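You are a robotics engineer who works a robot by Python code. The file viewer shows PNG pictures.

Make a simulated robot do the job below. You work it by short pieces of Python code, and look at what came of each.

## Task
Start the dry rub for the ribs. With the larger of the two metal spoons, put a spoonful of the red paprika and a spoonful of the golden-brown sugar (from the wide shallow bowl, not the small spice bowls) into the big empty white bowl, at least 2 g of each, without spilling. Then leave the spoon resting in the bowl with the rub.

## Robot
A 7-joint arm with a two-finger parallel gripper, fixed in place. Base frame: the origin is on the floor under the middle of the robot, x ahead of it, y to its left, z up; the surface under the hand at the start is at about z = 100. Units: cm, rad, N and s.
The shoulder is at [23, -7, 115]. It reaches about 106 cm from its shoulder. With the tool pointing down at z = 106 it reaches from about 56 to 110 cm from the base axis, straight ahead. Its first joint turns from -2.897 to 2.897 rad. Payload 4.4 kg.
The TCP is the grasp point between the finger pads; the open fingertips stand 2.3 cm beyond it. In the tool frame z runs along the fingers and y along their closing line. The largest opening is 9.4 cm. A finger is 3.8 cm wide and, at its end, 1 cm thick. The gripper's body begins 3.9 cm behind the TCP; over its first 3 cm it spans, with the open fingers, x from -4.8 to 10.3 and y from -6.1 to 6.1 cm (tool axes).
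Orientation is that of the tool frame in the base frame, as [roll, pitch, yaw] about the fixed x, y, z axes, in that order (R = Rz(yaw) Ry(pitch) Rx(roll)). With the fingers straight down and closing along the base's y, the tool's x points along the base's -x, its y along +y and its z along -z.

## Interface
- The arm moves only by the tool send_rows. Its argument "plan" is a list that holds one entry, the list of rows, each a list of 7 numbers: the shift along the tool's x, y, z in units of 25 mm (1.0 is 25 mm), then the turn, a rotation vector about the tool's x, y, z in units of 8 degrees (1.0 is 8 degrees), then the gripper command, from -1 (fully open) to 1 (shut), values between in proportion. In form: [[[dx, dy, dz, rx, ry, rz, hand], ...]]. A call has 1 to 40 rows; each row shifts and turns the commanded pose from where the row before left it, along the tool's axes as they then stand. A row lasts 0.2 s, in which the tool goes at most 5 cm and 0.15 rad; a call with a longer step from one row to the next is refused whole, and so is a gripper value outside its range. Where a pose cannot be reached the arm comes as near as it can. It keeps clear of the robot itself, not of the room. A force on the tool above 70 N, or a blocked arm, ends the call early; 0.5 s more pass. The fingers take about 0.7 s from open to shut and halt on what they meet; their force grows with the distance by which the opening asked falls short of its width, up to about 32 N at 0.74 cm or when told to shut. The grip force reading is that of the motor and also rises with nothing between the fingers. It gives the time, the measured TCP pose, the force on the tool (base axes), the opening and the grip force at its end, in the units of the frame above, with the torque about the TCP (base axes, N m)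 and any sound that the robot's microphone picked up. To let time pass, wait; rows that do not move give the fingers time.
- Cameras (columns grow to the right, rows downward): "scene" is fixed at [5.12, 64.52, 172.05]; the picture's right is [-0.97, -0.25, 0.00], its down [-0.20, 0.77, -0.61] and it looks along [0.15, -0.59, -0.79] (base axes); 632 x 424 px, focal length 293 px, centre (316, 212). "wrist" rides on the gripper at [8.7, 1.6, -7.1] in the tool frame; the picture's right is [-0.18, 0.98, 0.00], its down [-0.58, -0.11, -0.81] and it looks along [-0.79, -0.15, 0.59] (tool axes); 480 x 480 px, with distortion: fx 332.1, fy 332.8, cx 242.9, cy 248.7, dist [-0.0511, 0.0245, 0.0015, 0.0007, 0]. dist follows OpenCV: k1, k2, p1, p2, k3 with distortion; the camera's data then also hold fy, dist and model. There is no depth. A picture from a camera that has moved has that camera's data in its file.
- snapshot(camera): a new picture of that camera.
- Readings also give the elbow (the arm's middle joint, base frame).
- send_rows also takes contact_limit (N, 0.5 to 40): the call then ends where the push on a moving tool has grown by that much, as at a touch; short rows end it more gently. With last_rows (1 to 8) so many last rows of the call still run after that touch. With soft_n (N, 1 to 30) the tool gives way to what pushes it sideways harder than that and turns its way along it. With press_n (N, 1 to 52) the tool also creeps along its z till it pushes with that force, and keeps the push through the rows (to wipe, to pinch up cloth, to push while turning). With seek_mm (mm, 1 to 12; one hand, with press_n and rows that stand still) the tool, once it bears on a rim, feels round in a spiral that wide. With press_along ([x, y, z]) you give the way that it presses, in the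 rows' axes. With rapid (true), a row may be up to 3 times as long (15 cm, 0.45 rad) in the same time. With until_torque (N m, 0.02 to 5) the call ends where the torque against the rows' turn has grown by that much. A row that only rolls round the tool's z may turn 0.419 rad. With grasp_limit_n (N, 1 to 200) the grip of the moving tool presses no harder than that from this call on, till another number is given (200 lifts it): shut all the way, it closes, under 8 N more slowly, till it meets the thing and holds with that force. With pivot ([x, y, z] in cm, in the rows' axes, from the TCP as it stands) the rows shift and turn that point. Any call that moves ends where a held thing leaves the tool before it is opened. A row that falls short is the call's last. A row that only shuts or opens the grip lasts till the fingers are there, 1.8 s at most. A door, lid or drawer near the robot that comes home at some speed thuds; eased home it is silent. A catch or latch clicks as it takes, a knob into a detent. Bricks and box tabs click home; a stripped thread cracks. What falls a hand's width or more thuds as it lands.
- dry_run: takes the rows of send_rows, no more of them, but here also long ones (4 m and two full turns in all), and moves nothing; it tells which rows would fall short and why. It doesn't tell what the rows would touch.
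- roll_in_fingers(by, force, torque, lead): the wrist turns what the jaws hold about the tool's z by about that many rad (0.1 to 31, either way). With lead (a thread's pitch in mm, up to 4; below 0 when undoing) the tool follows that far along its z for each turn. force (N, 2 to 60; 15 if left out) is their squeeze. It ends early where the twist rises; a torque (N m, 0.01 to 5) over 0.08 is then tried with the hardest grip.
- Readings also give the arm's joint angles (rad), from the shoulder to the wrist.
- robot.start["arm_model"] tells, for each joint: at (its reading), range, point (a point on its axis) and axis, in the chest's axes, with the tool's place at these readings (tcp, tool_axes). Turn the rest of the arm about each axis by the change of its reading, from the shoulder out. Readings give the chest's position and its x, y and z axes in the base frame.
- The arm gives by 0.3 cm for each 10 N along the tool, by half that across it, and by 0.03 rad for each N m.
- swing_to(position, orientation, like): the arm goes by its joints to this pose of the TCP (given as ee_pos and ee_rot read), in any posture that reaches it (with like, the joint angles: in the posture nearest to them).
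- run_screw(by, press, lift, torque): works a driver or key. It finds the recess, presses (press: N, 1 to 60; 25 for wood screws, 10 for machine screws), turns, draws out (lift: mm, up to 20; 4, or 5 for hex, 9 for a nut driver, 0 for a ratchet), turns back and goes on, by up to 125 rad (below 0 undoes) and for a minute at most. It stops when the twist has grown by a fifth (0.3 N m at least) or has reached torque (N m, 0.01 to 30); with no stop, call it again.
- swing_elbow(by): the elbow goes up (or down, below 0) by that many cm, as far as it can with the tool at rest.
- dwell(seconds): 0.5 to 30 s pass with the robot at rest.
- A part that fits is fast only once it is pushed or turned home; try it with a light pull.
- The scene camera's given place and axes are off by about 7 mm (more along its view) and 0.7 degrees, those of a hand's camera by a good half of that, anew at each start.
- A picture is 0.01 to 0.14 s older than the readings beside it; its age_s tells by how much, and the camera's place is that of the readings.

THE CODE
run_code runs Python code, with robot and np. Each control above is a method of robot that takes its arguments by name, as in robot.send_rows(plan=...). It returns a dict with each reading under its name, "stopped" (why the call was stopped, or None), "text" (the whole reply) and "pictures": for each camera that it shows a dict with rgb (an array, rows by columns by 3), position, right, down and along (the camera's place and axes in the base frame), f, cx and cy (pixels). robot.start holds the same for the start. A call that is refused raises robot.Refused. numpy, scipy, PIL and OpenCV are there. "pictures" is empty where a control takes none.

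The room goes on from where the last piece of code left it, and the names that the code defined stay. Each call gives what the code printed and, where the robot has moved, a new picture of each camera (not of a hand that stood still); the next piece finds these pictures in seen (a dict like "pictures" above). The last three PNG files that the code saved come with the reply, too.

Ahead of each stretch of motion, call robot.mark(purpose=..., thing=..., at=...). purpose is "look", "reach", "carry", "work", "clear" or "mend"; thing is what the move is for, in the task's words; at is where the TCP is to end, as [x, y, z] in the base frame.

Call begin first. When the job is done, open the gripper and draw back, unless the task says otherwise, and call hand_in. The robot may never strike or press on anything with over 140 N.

Request:
begin()

```text
The code runs in /workdir/runs/start0.
time_s: 0.0
ee_pos: [61.6, 8.52, 120.78]
ee_rot: [3.141, -0.002, -3.141]
wrist_force: [0.1, 1.2, 0.0]
moment: [0.02, 0.01, -0.03]
width: 9.39
gripper_force: 0.0
joint angles: [-0.372, 0.056, 0.009, 2.196, 0.0, 0.892, 0.38]
elbow: [29.62, -4.78, 161.05]
chest position: [23.03, -0.05, 114.95]
chest axes: [[1.0, 0.0, -0.0011], [0.0, 1.0, 0.0001], [0.0011, -0.0001, 1.0]]
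at 0 s; pictures: scene, wrist
```

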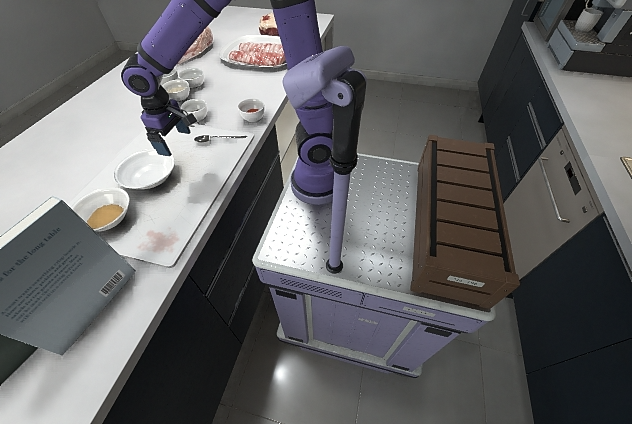

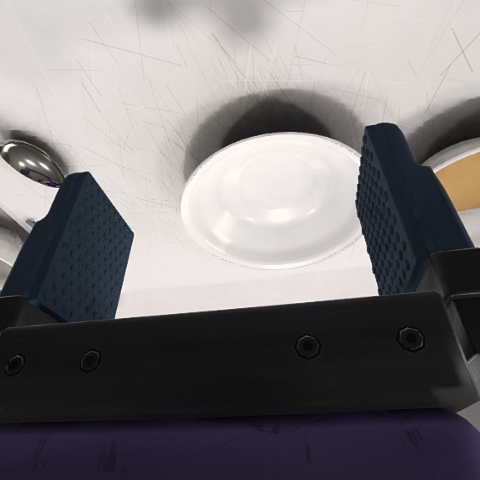

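```python
import numpy as np, cv2
from PIL import Image
print(robot.start.keys())
print(robot.start['arm_model'])
for k,p in robot.start['pictures'].items():
    print(k,{a:b for a,b in p.items() if a!='rgb'})
sc=robot.start['pictures']['scene']['rgb']
Image.fromarray(sc).crop((60,10,310,280)).resize((1250,1350),Image.BICUBIC).save('a.png')
Image.fromarray(sc).crop((150,55,280,160)).resize((1300,1050),Image.BICUBIC).save('b.png')
```

```text
dict_keys(['stopped', 'text', 'time_s', 'ee_pos', 'ee_rot', 'wrist_force', 'moment', 'width', 'gripper_force', 'joint angles', 'elbow', 'chest position', 'chest axes', 'pictures', 'arm_model'])
{'at': [-0.37123, 0.05498, 0.00925, 2.1951, -0.0007, 0.89151, 0.38083], 'range': [[-2.86234, 2.86234], [-1.46608, 2.05949], [-2.56563, 2.56563], [0.03491, 2.56563], [-2.86234, 2.86234], [-2.00713, 2.00713], [-3.00197, 3.00197]], 'point': [[-0.11, -6.99, -15.94], [-0.13, -6.99, 0.06], [0.57, -6.71, 14.03], [6.09, -4.51, 46.4], [18.1, 0.29, 41.36], [38.43, 8.42, 23.71], [38.44, 8.42, 16.71]], 'axis': [[0.0011, -0.0001, -1.0], [-0.3627, 0.9319, -0.0005], [0.0501, 0.02, 0.9985], [-0.3712, 0.9286, 0.0], [0.723, 0.289, -0.6275], [-0.3716, 0.9284, -0.0005], [0.0011, -0.0001, -1.0]], 'slides': [False, False, False, False, False, False, False], 'tcp': [38.45, 8.42, 6.01], 'tool_axes': [[-1.0, 0.0001, -0.0011], [0.0001, 1.0, -0.0001], [0.0011, -0.0001, -1.0]]}
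scene {'position': array([  5.12,  64.52, 172.05]), 'right': array([-0.9684, -0.2492,  0.    ]), 'down': array([-0.1981,  0.7697, -0.6069]), 'along': array([ 0.1513, -0.5877, -0.7948]), 'f': 293.3, 'cx': 316.0, 'cy': 212.0, 'age_s': 0.099}
wrist {'position': array([ 53.05,  10.04, 127.85]), 'right': array([ 1.849e-01,  9.828e-01, -6.000e-04]), 'down': array([ 0.5832, -0.1091,  0.8049]), 'along': array([ 0.791 , -0.1491, -0.5934]), 'f': 332.1, 'cx': 242.9, 'cy': 248.7, 'fy': 332.8, 'dist': array([-0.0511,  0.0245,  0.0015,  0.0007,  0.    ]), 'model': 'radial', 'age_s': 0.051}
at 0 s; pictures: a.png, b.png
```

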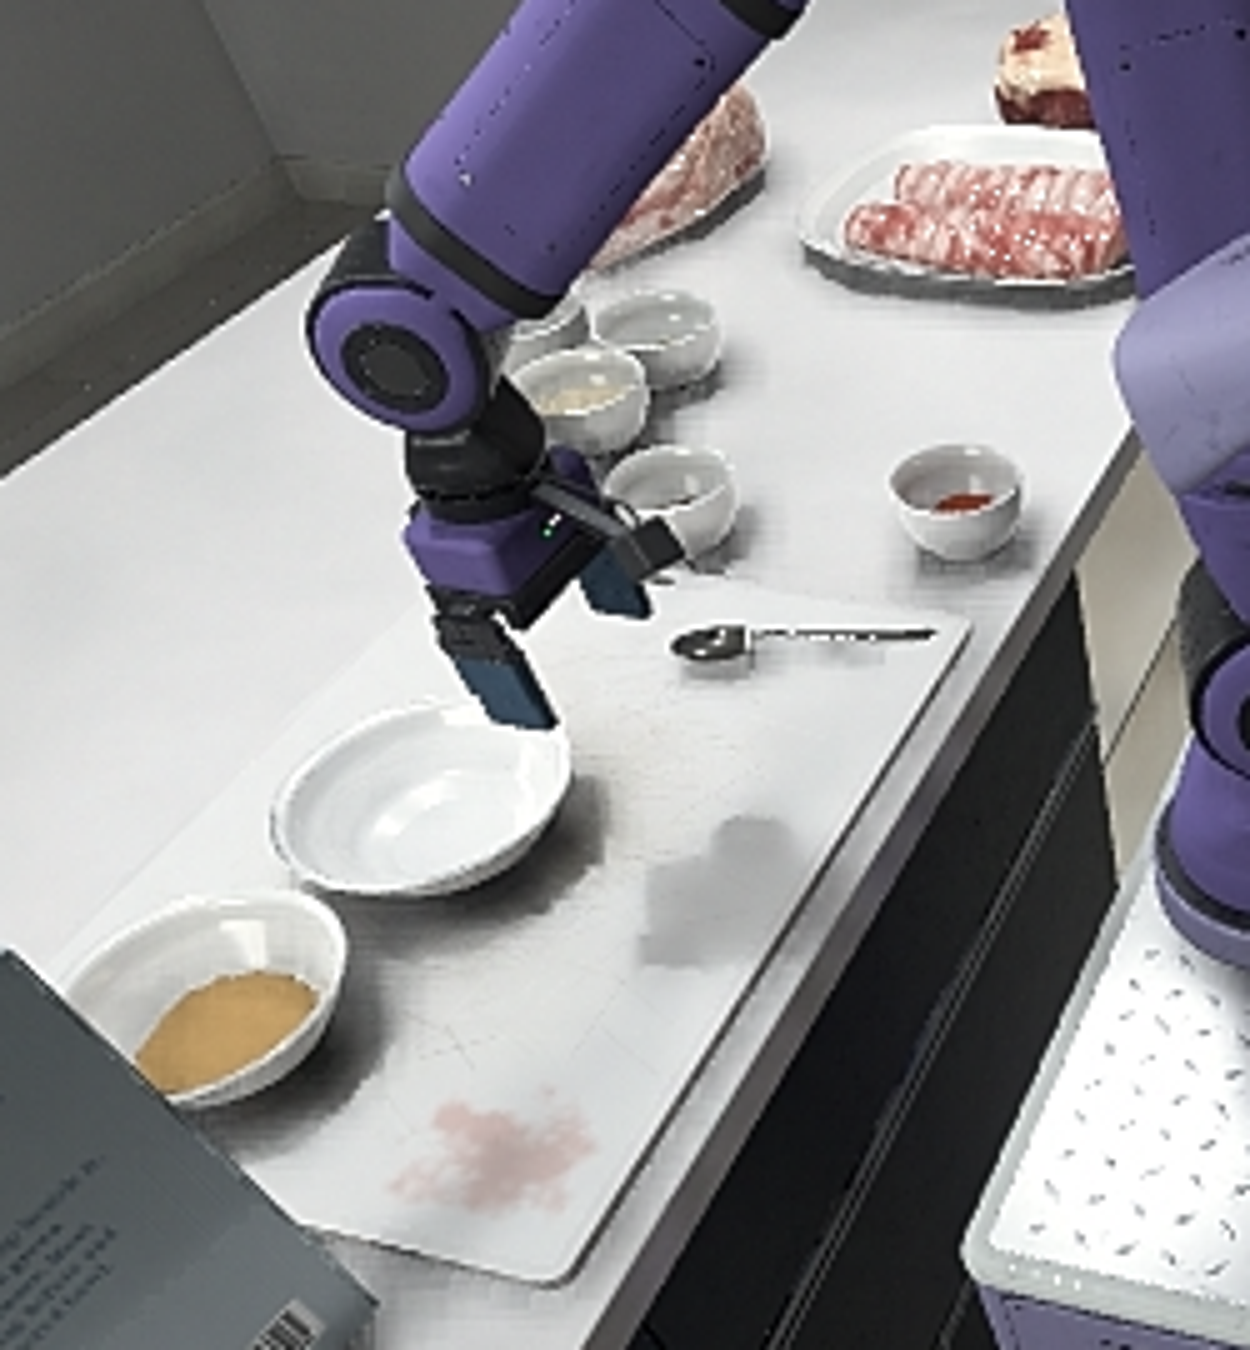

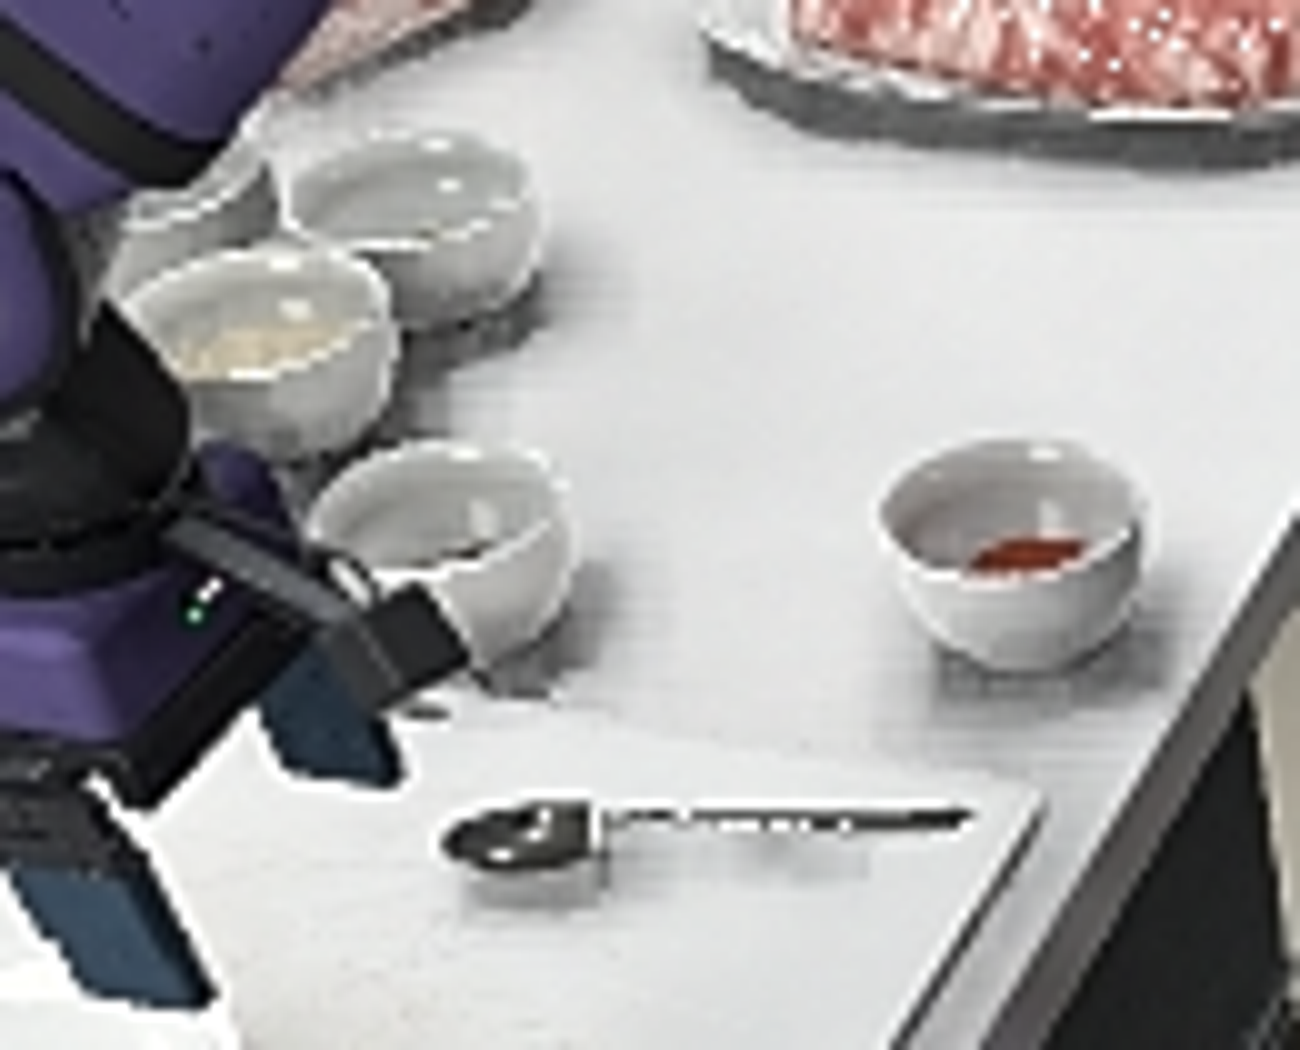

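```python
from scipy.spatial.transform import Rotation as Rot
def ray(p,u,v):
    if 'dist' in p:
        K=np.array([[p['f'],0,p['cx']],[0,p['fy'],p['cy']],[0,0,1]])
        x,y=cv2.undistortPoints(np.array([[[u,v]]],float),K,np.array(p['dist']))[0,0]
    else:
        x,y=(u-p['cx'])/p['f'],(v-p['cy'])/p['f']
    d=np.array(p['along'])+x*np.array(p['right'])+y*np.array(p['down'])
    return np.array(p['position'],float),d/np.linalg.norm(d)
def onz(p,u,v,z):
    o,d=ray(p,u,v); return o+d*(z-o[2])/d[2]
def proj(p,X):
    X=np.atleast_2d(np.array(X,float))-p['position']
    c=np.stack([X@p['right'],X@p['down'],X@p['along']],1)
    if 'dist' in p:
        K=np.array([[p['f'],0,p['cx']],[0,p['fy'],p['cy']],[0,0,1]])
        return cv2.projectPoints(c,np.zeros(3),np.zeros(3),K,np.array(p['dist']))[0][:,0]
    return np.stack([p['cx']+p['f']*c[:,0]/c[:,2],p['cy']+p['f']*c[:,1]/c[:,2]],1)
def tri(*obs):
    A=np.zeros((3,3));b=np.zeros(3);rs=[ray(*o) for o in obs]
    for o,d in rs:
        M=np.eye(3)-np.outer(d,d);A+=M;b+=M@o
    X=np.linalg.solve(A,b)
    return X,[round(float(np.linalg.norm(np.cross(X-o,d))),2) for o,d in rs]
def crop(p,box,s,name,grid=10):
    im=Image.fromarray(p['rgb'] if isinstance(p,dict) else p).crop(box).resize(((box[2]-box[0])*s,(box[3]-box[1])*s),Image.BICUBIC)
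    a=np.array(im)
    if grid:
        for u in range((box[0]//grid+1)*grid,box[2],grid):
            x=int((u-box[0]+.5)*s);cv2.line(a,(x,0),(x,8),(255,0,0),1);cv2.putText(a,str(u),(x-12,20),0,0.4,(255,0,0),1)
        for v in range((box[1]//grid+1)*grid,box[3],grid):
            y=int((v-box[1]+.5)*s);cv2.line(a,(0,y),(8,y),(255,0,0),1);cv2.putText(a,str(v),(10,y+4),0,0.4,(255,0,0),1)
    Image.fromarray(a).save(name); return a
np.set_printoptions(precision=2,suppress=True)
S0=robot.start['pictures']['scene'];W0=robot.start['pictures']['wrist']
for n,(u,v,z) in dict(tip=(194,139,101),neck=(210,138,101),end=(247,136.5,101),pap=(251,105.5,105),big=(144,169,104),sug=(100,210,104),pep=(194,106,105),sp2=(192,126,100.5),corner=(254,134,100),corner2=(172,266,100)).items():
    print(n,onz(S0,u,v,z))
print(tri((S0,194,139),(W0,66,185)))
crop(W0,(0,100,160,300),6,'a.png',20)
crop(W0,(160,80,480,300),4,'b.png',20)
```

```text
tip [ 71.72 -10.05 101.  ]
neck [ 66.16 -12.08 101.  ]
end [ 52.98 -16.39 101.  ]
pap [ 56.23 -30.26 105.  ]
big [ 77.26  11.07 104.  ]
sug [ 79.64  29.28 104.  ]
pep [ 78.02 -24.29 105.  ]
sp2 [ 76.9  -17.61 100.5 ]
corner [ 51.61 -19.62 100.  ]
corner2 [ 52.03  38.8  100.  ]
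(array([ 86.39, -27.27,  84.98]), [0.53, 0.53])
at 0 s; pictures: a.png, b.png
```

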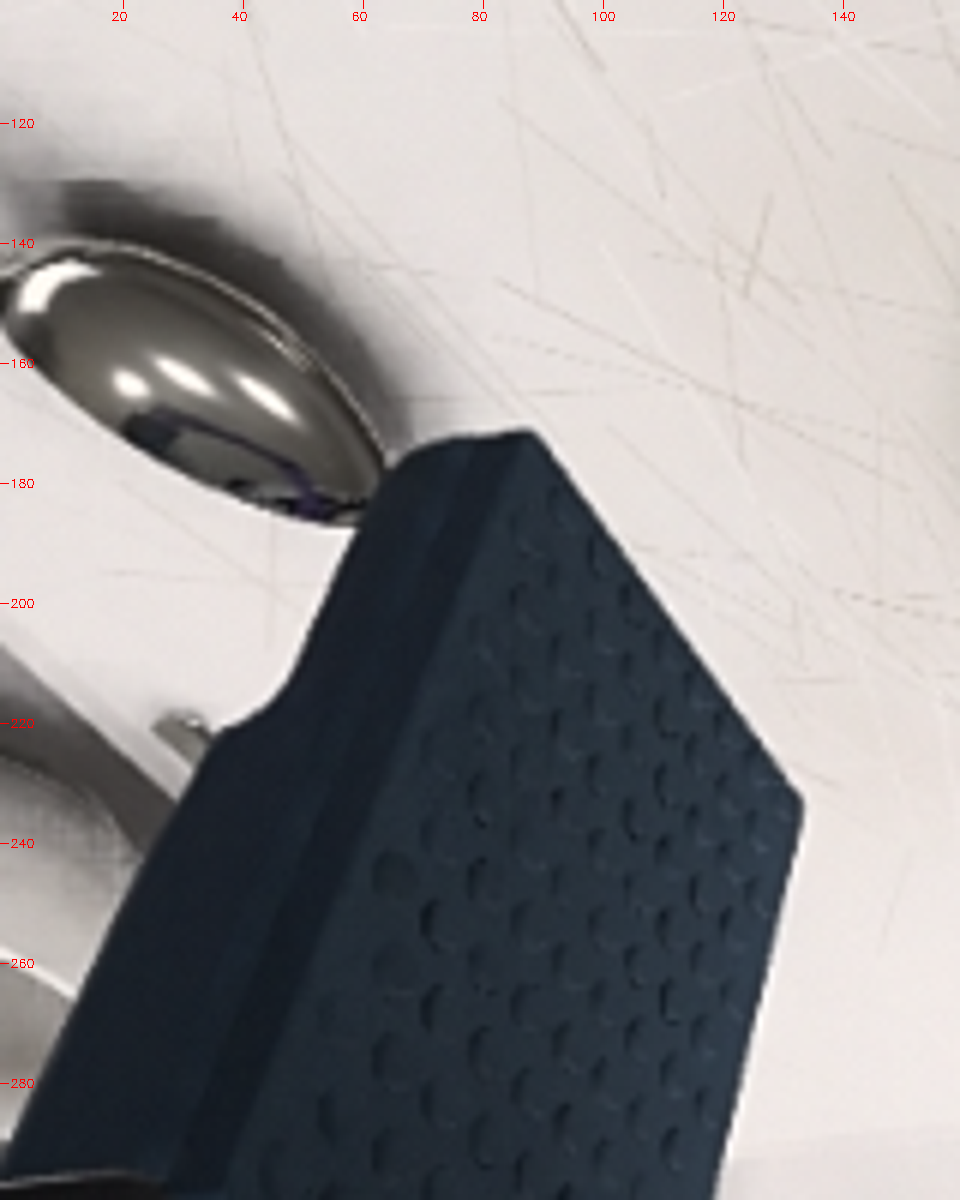

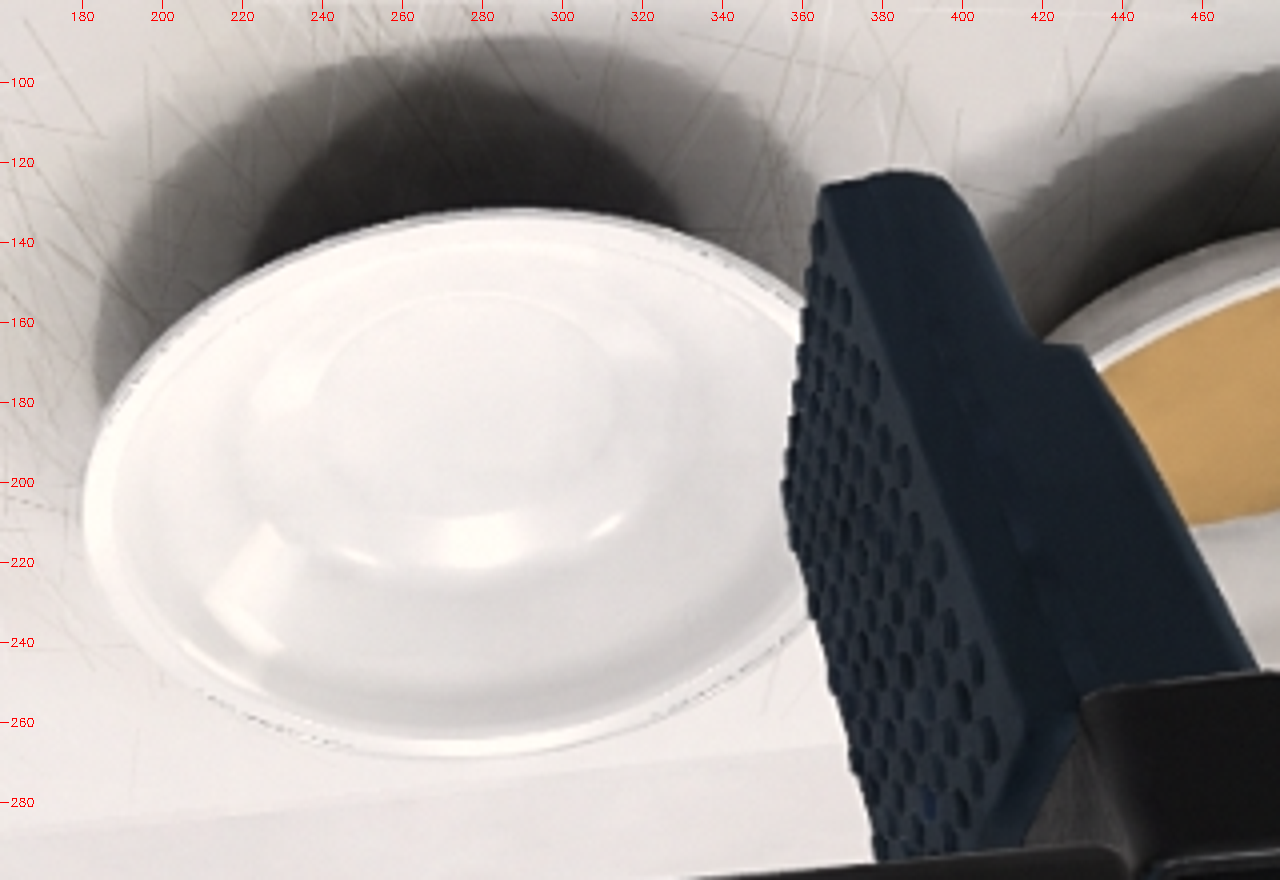

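```python
from scipy.spatial.transform import Slerp
RD=np.diag([-1.,1,-1])
def Rz(a): return Rot.from_euler('z',a,degrees=True).as_matrix()
def Ry(a): return Rot.from_euler('y',a,degrees=True).as_matrix()
def Rx(a): return Rot.from_euler('x',a,degrees=True).as_matrix()
last=robot.start
def pose(r=None):
    r=r or last
    return np.array(r['ee_pos'],float),Rot.from_euler('xyz',r['ee_rot']).as_matrix()
def gw(w): return float(np.clip(1-2*w/9.4,-1,1))
def to_rows(poses,start=None):
    p,R=start or pose(); rows=[]
    for q,Q,g in poses:
        rows.append([*map(float,R.T@(q-p)/2.5),*map(float,Rot.from_matrix(R.T@Q).as_rotvec()/np.radians(8)),float(g)])
        p,R=q,Q
    return rows
def ease(n):
    t=np.arange(1,n+1)/n; return t*t*(3-2*t)
def line(q,Q,g0,g1,n,start=None):
    p,R=start or pose(); sl=Slerp([0,1],Rot.from_matrix([R,Q])); q=np.array(q,float)
    return [(p+(q-p)*s,sl(s).as_matrix(),g0+(g1-g0)*s) for s in ease(n)]
def go(poses,**k):
    global last
    last=robot.send_rows(plan=[to_rows(poses)],**k); print(last['text']); return last
robot.mark(purpose='reach',thing='the larger metal spoon',at=[56.5,-15.2,110])
r=go(line([56.5,-5,115],Rz(8)@RD,-1,-1,9))
S1=robot.snapshot(camera='scene')['pictures']['scene'];W1=robot.snapshot(camera='wrist')['pictures']['wrist']
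```

```text
time_s: 2.9
ee_pos: [56.48, -5.11, 115.19]
ee_rot: [-3.138, 0.0, -3.004]
wrist_force: [-0.3, -0.4, -0.4]
moment: [0.02, -0.01, 0.0]
width: 9.39
gripper_force: 0.0
joint angles: [-0.199, -0.016, -0.14, 2.452, -0.009, 0.705, -0.072]
elbow: [26.58, -7.25, 161.48]
joints allow a turn about the tool's z of: [2.967, -2.793]
chest position: [23.01, -0.07, 114.95]
chest axes: [[1.0, 0.0, -0.001], [0.0, 1.0, 0.0002], [0.001, -0.0002, 1.0]]
at 3 s; pictures: scene, wrist
```

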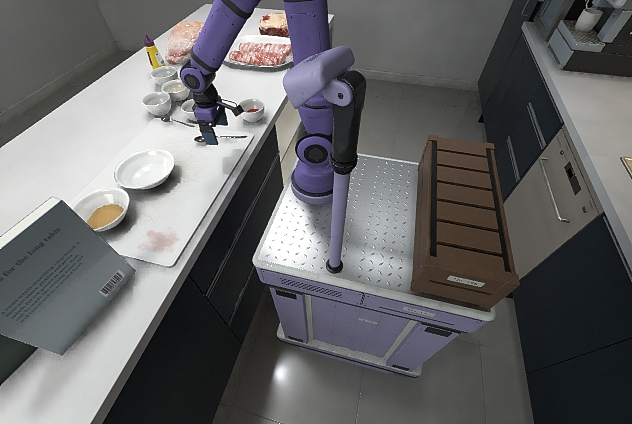

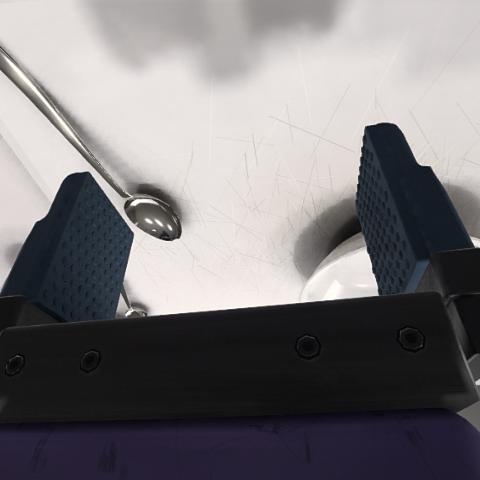

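```python
crop(S1,(130,55,280,160),9,'a.png',10)
crop(W1,(0,30,200,260),6,'b.png',20)
crop(W1,(110,170,200,255),12,'c.png',10)
print(onz(S1,161,117.5,101),onz(S1,194,126,100.5))
for z in (100,101,102): print(onz(W1,179,238,z),onz(W0,66,185,z),onz(S0,194,139,z),'|',onz(W1,130,198,z),onz(W0,2,148,z))
```

```text
[ 91.3  -18.95 101.  ] [ 76.13 -17.8  100.5 ]
[ 75.89 -13.06 100.  ] [ 74.48 -14.46 100.  ] [ 72.66 -11.1  100.  ] | [ 69.56 -16.51 100.  ] [ 68.63 -17.91 100.  ]
[ 74.63 -12.69 101.  ] [ 73.71 -13.58 101.  ] [ 71.72 -10.05 101.  ] | [ 68.59 -15.98 101.  ] [ 68.07 -16.91 101.  ]
[ 73.36 -12.31 102.  ] [ 72.95 -12.7  102.  ] [ 70.78  -9.   102.  ] | [ 67.61 -15.45 102.  ] [ 67.51 -15.91 102.  ]
at 3 s; pictures: a.png, b.png, c.png
```

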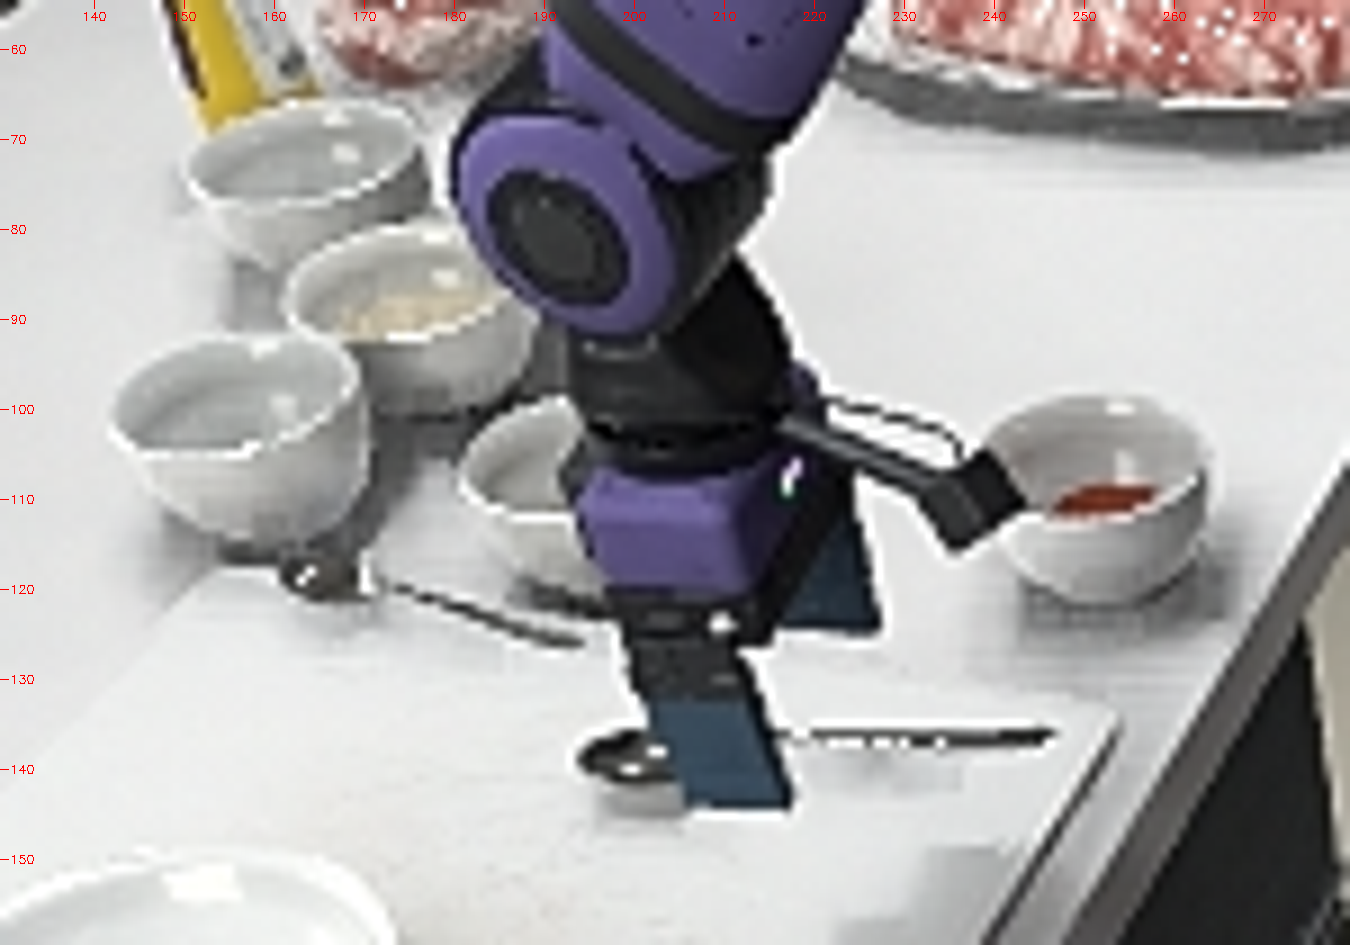

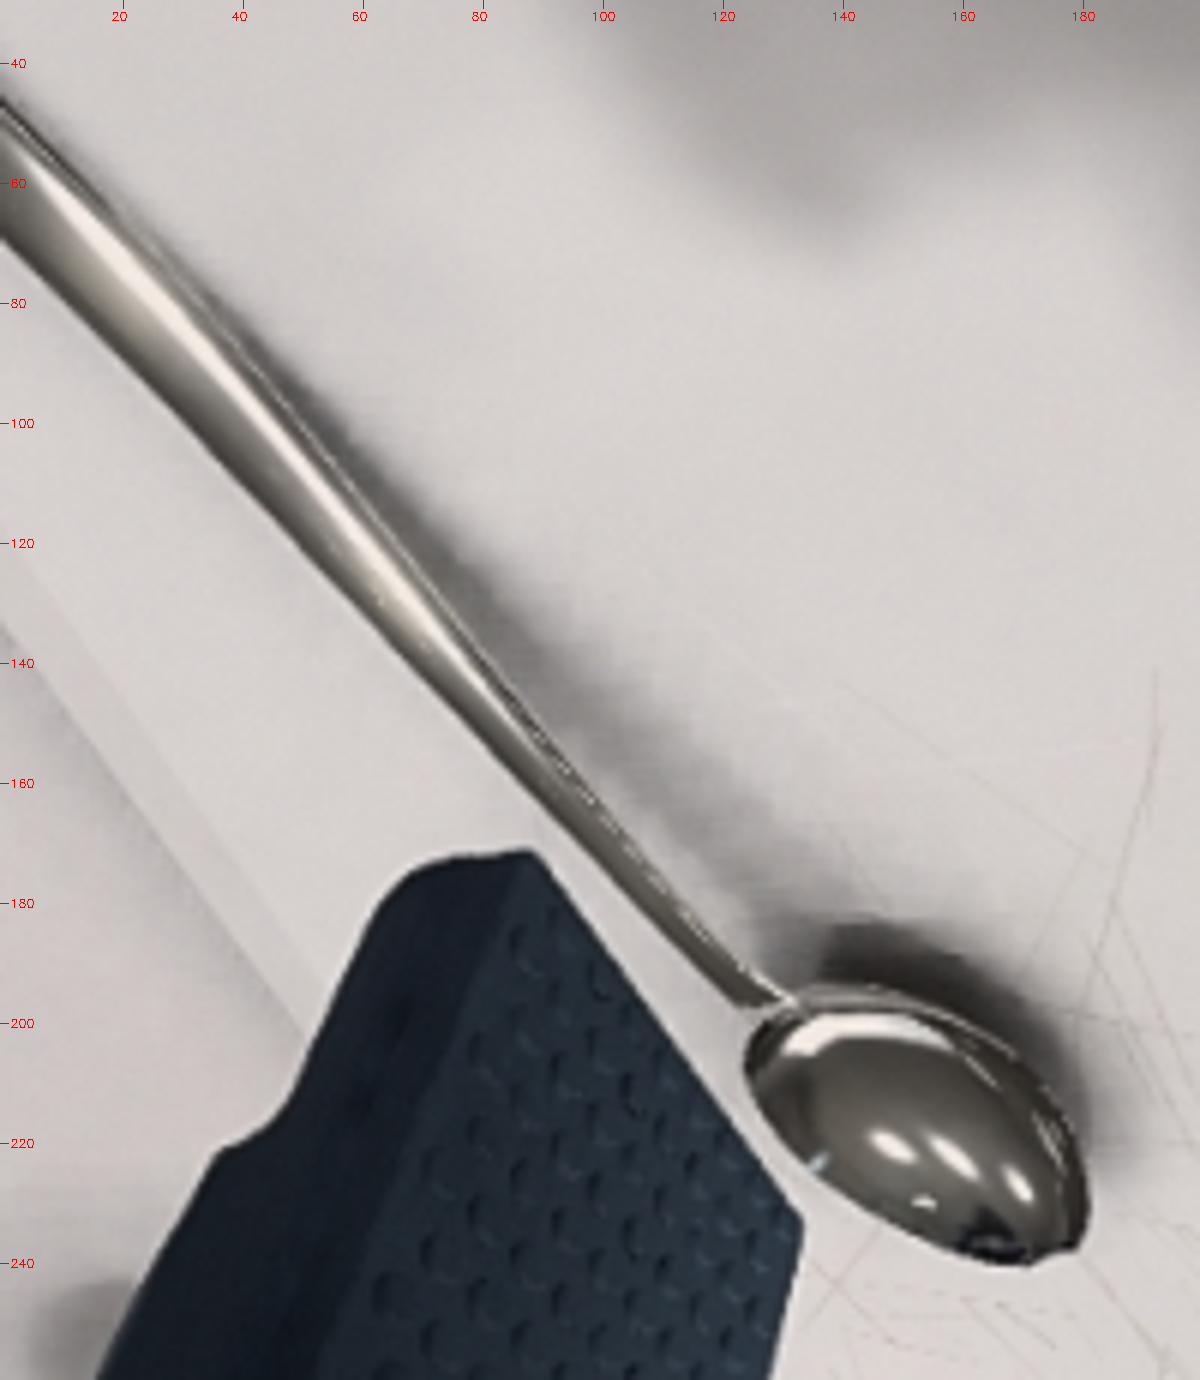

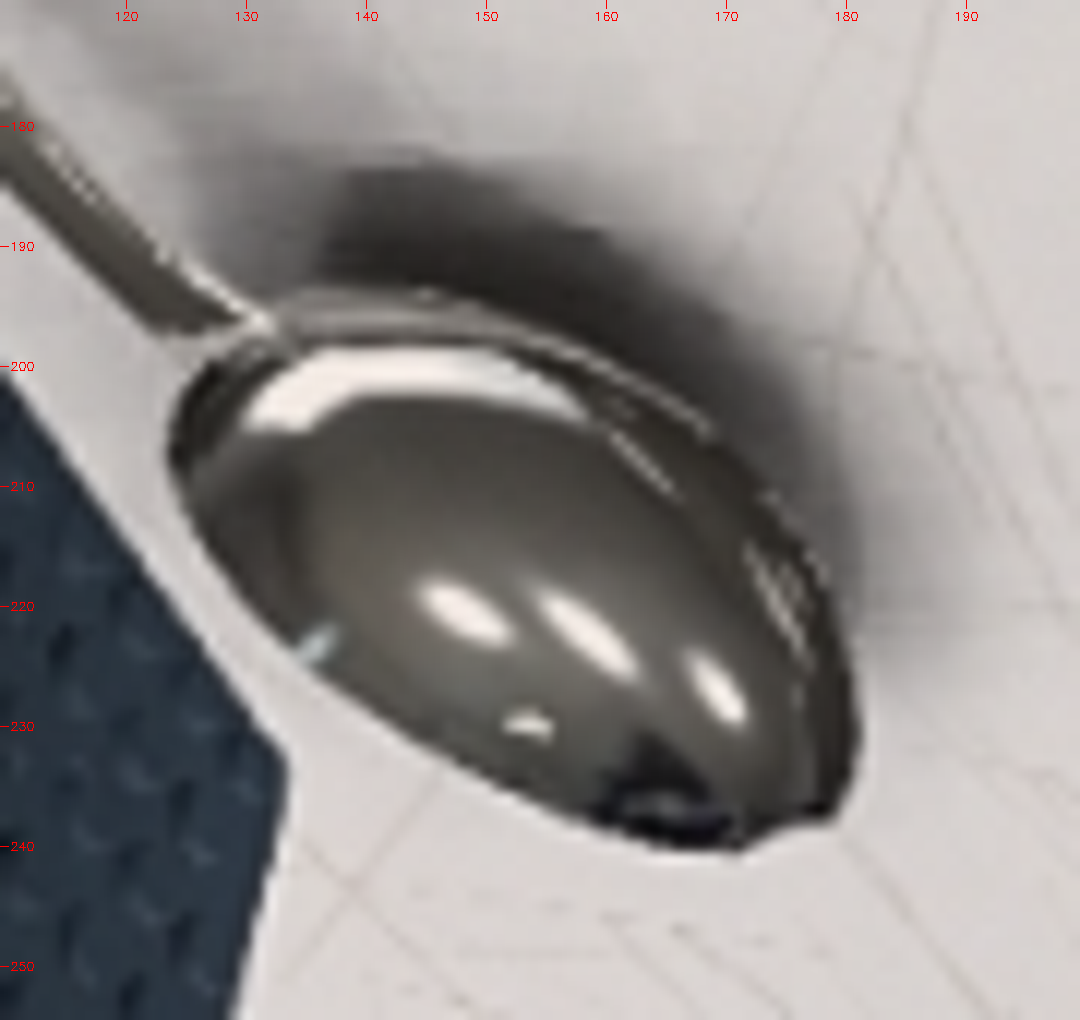

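```python
for z in (100.5,101.5,102.5):
    print(z,[onz(W1,u,v,z)[:2] for u,v in [(0,57),(40,98),(80,145),(100,167),(127,196),(174,238)]])
print(onz(S0,247,136,100.5))
```

```text
100.5 [array([ 56.25, -20.59]), array([ 59.05, -19.5 ]), array([ 63.06, -18.38]), array([ 65.32, -17.64]), array([ 68.81, -16.44]), array([ 75.23, -13.41])]
101.5 [array([ 55.86, -19.86]), array([ 58.53, -18.82]), array([ 62.35, -17.75]), array([ 64.52, -17.05]), array([ 67.84, -15.91]), array([ 73.97, -13.01])]
102.5 [array([ 55.47, -19.14]), array([ 58.01, -18.15]), array([ 61.65, -17.13]), array([ 63.71, -16.45]), array([ 66.87, -15.37]), array([ 72.71, -12.62])]
[ 53.43 -17.24 100.5 ]
at 3 s; pictures: none, as the robot has not moved
```

```python
robot.mark(purpose='reach',thing='the larger metal spoon',at=[56.3,-19.9,110])
r=go(line([56.3,-19.9,110],Rz(24)@RD,-1,gw(5.5),10))
def snap():
    return robot.snapshot(camera='scene')['pictures']['scene'],robot.snapshot(camera='wrist')['pictures']['wrist']
S2,W2=snap(); r2=r
crop(W2,(100,0,340,320),4,'a.png',20)
```

```text
time_s: 5.4
ee_pos: [56.43, -20.06, 109.88]
ee_rot: [3.139, 0.002, -2.718]
wrist_force: [0.6, 0.3, 0.6]
moment: [0.01, 0.02, 0.0]
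width: 5.55
gripper_force: 0.0
joint angles: [0.08, 0.14, -0.307, 2.456, 0.084, 0.555, -0.881]
elbow: [33.22, -8.99, 160.67]
joints allow a turn about the tool's z of: [5.061, -2.269]
chest position: [23.03, -0.09, 114.95]
chest axes: [[1.0, 0.0, -0.0011], [0.0, 1.0, 0.0004], [0.0011, -0.0004, 1.0]]
at 5 s; pictures: scene, wrist, a.png
```

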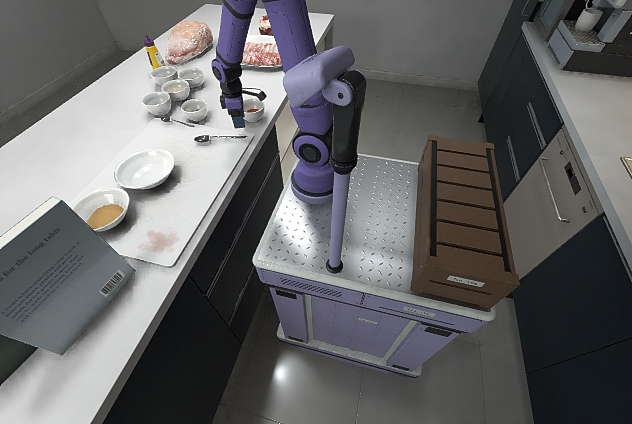

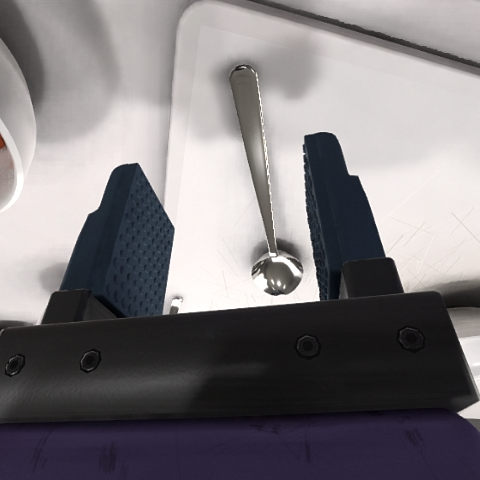

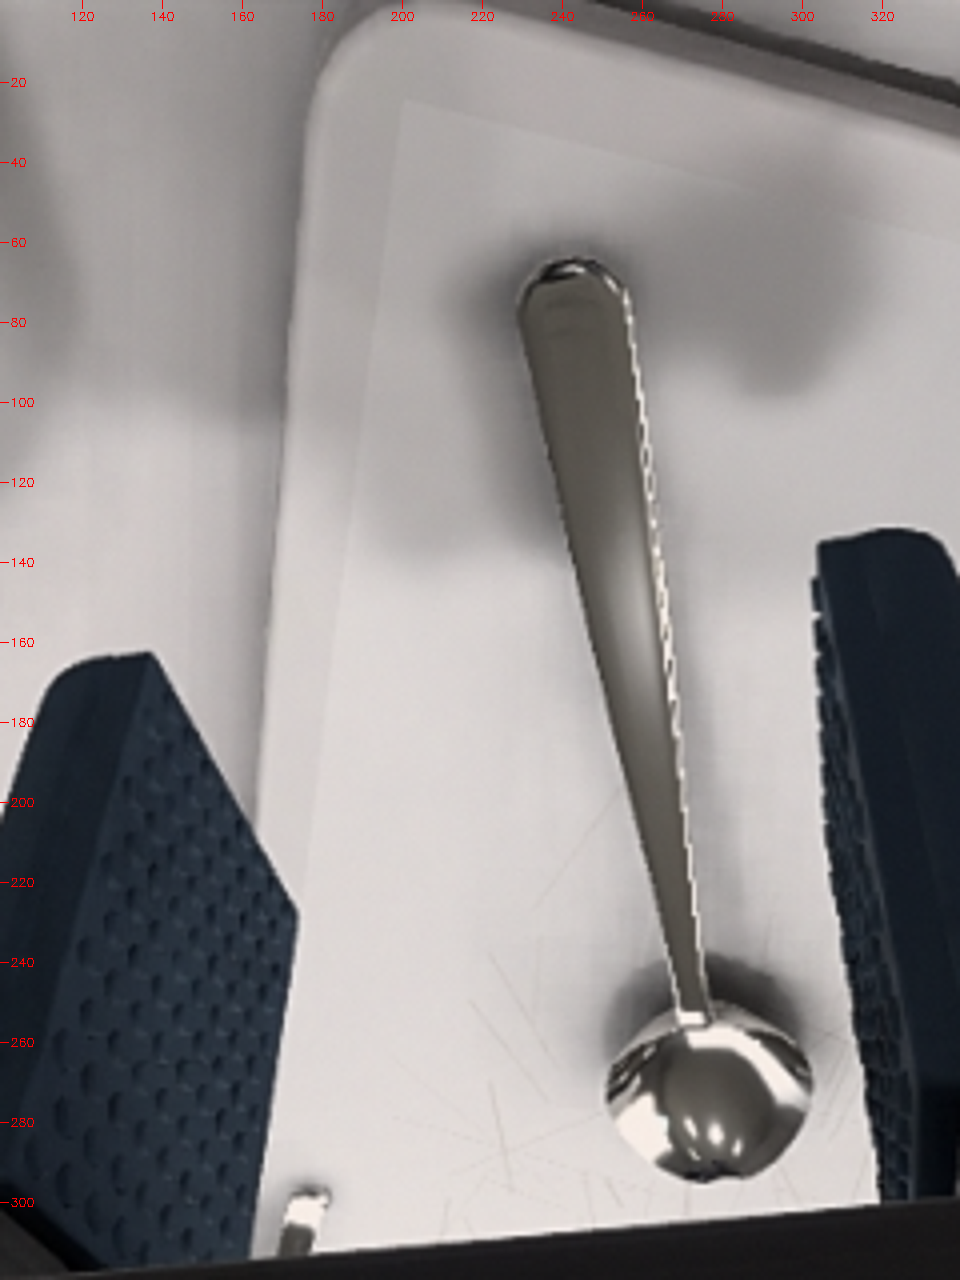

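```python
p,R=pose(r2)
for w,W in ((5.55,W2),(9.39,W2)):
    print(proj(W,[p+R@np.array([x,y*w/2,2.3]) for y in(-1,1) for x in (1.9,-1.9)]))
print('end',tri((W2,242,64),(S0,247,136)))
print('neck',tri((W2,273,254),(W1,127,196.5)),tri((W2,273,254),(W1,127,196.5),(W0,0,146)))
print('tip',tri((W2,277,294.5),(W1,175,238.5)))
crop(W2,(230,225,320,305),12,'a.png',10)
crop(W2,(0,20,100,240),5,'b.png',20)
crop(S2,(200,85,280,150),14,'c.png',10)
```

```text
[[151.08 161.78]
 [185.27 228.96]
 [309.31 136.88]
 [311.98 213.46]]
[[102.09 169.96]
 [145.   233.99]
 [369.27 128.03]
 [359.02 207.84]]
end (array([ 55.54, -20.11,  98.1 ]), [0.42, 0.42])
neck (array([ 66.51, -15.16, 102.91]), [0.02, 0.02]) (array([ 66.73, -15.15, 102.77]), [0.08, 0.11, 0.11])
tip (array([ 73.03, -12.62, 102.41]), [0.08, 0.08])
at 5 s; pictures: a.png, b.png, c.png
```

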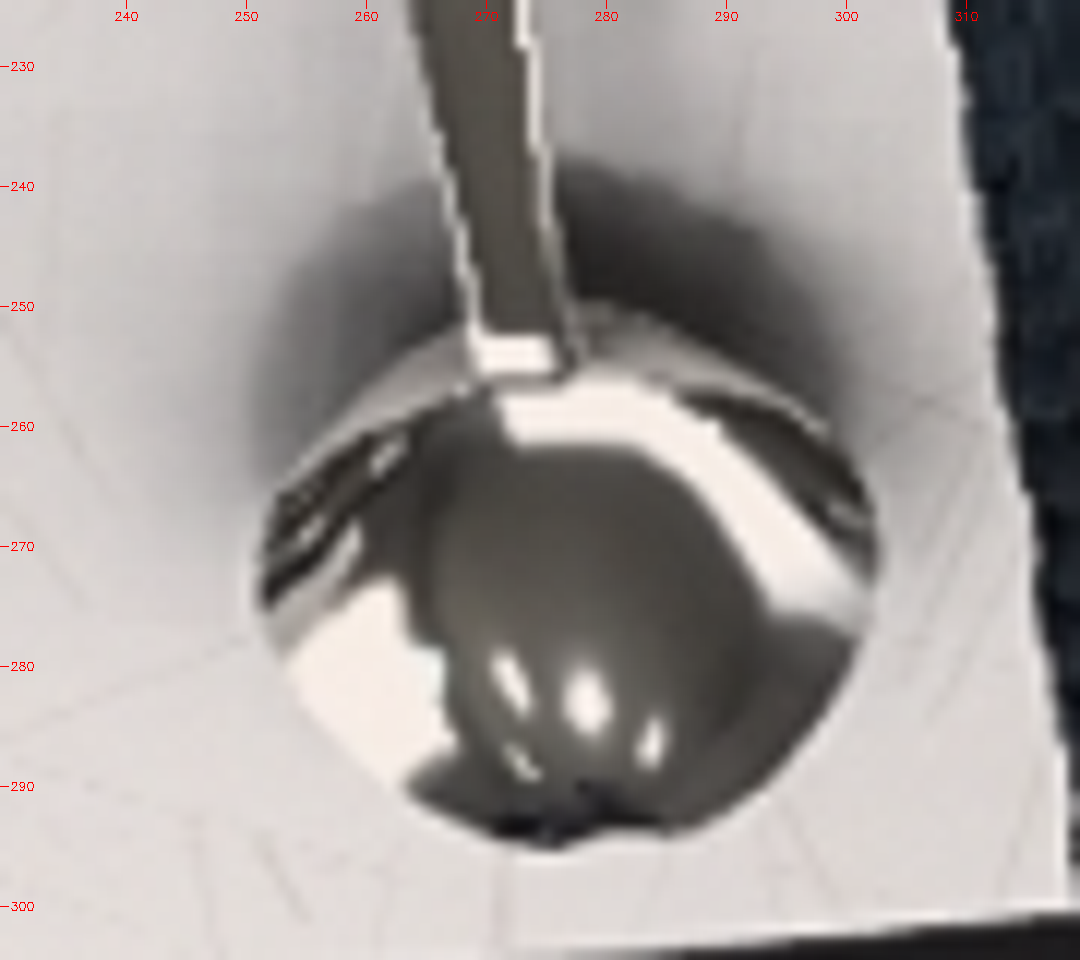

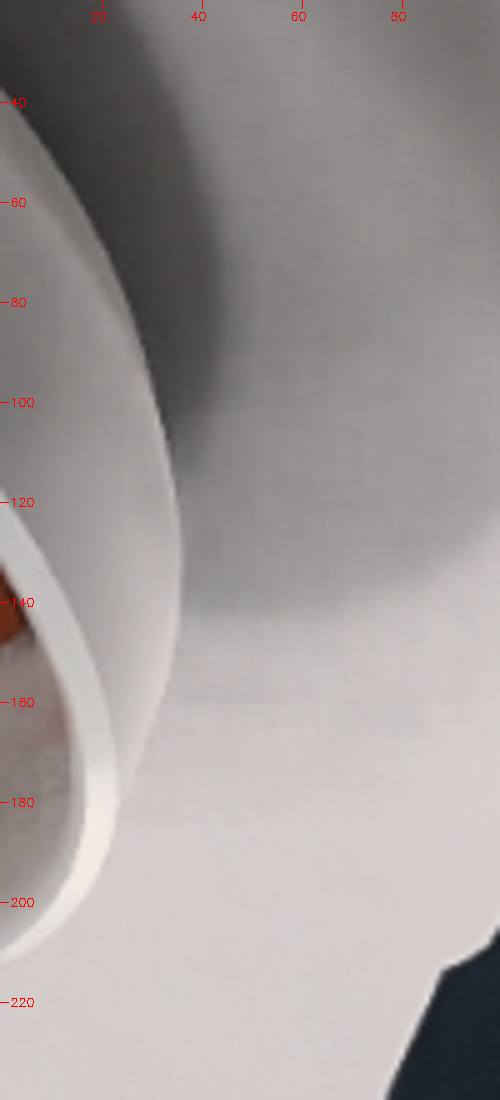

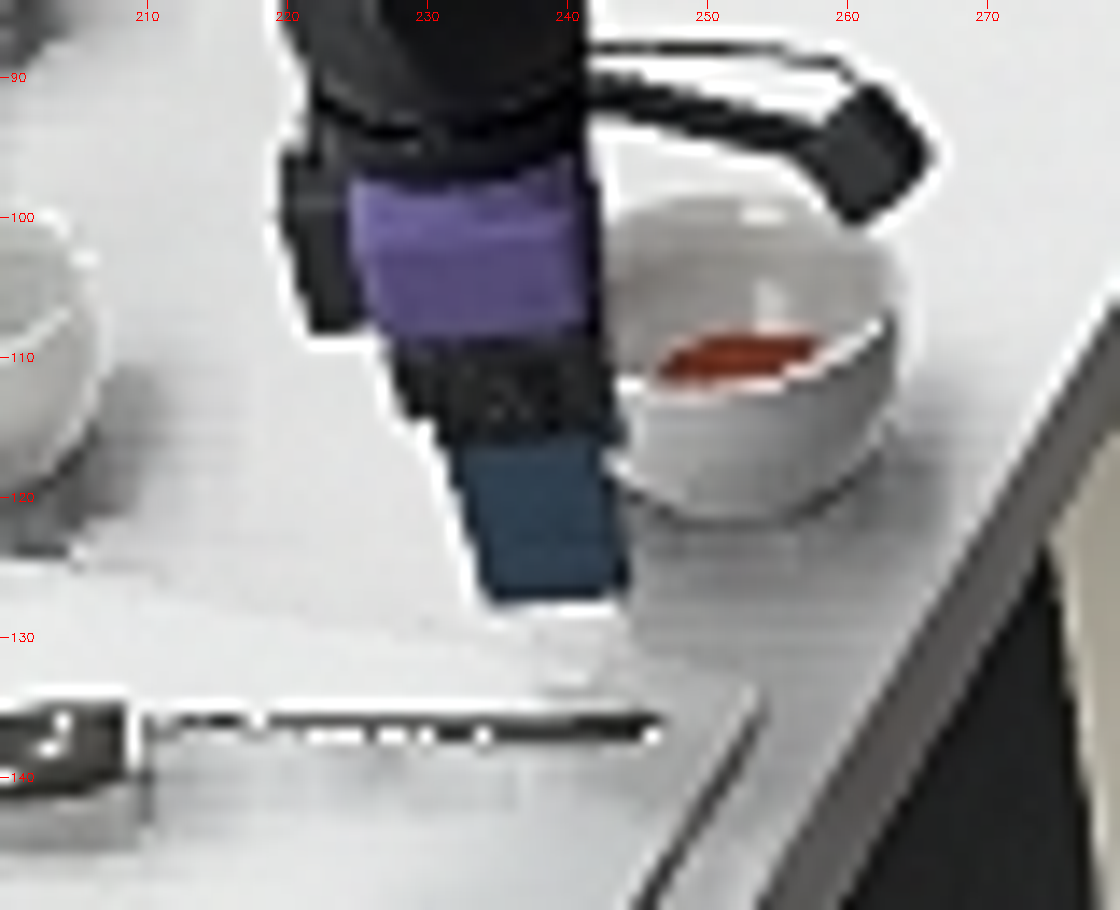

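```python
def rect(W,z,x0=50,x1=90,y0=-30,y1=25,res=0.05):
    xs=np.arange(x0,x1,res);ys=np.arange(y0,y1,res)
    Y,X=np.meshgrid(ys,xs)
    P=np.stack([X.ravel(),Y.ravel(),np.full(X.size,z)],1)
    uv=projf(W,P).reshape(*X.shape,2).astype(np.float32)
    return cv2.remap(W['rgb'],uv[...,0],uv[...,1],cv2.INTER_CUBIC)
def projf(p,X):
    X=np.atleast_2d(np.array(X,float))-p['position']
    zc=X@p['along'];x=X@p['right']/zc;y=X@p['down']/zc
    if 'dist' in p:
        k1,k2,p1,p2,k3=p['dist'];r2=x*x+y*y;k=1+k1*r2+k2*r2*r2
        x,y=x*k+2*p1*x*y+p2*(r2+2*x*x),y*k+p1*(r2+2*y*y)+2*p2*x*y
    return np.stack([p['cx']+p['f']*x,p['cy']+p.get('fy',p['f'])*y],1)
def hp(a):
    g=cv2.cvtColor(a,cv2.COLOR_RGB2GRAY).astype(np.float32)
    return cv2.GaussianBlur(g,(0,0),1)-cv2.GaussianBlur(g,(0,0),4)
for W,n in ((W0,'a'),(W1,'b'),(W2,'c')):
    Image.fromarray(np.clip(128+hp(rect(W,100.5))*25,0,255).astype(np.uint8)).save(n+'.png')
```

```text
at 5 s; pictures: a.png, b.png, c.png
```

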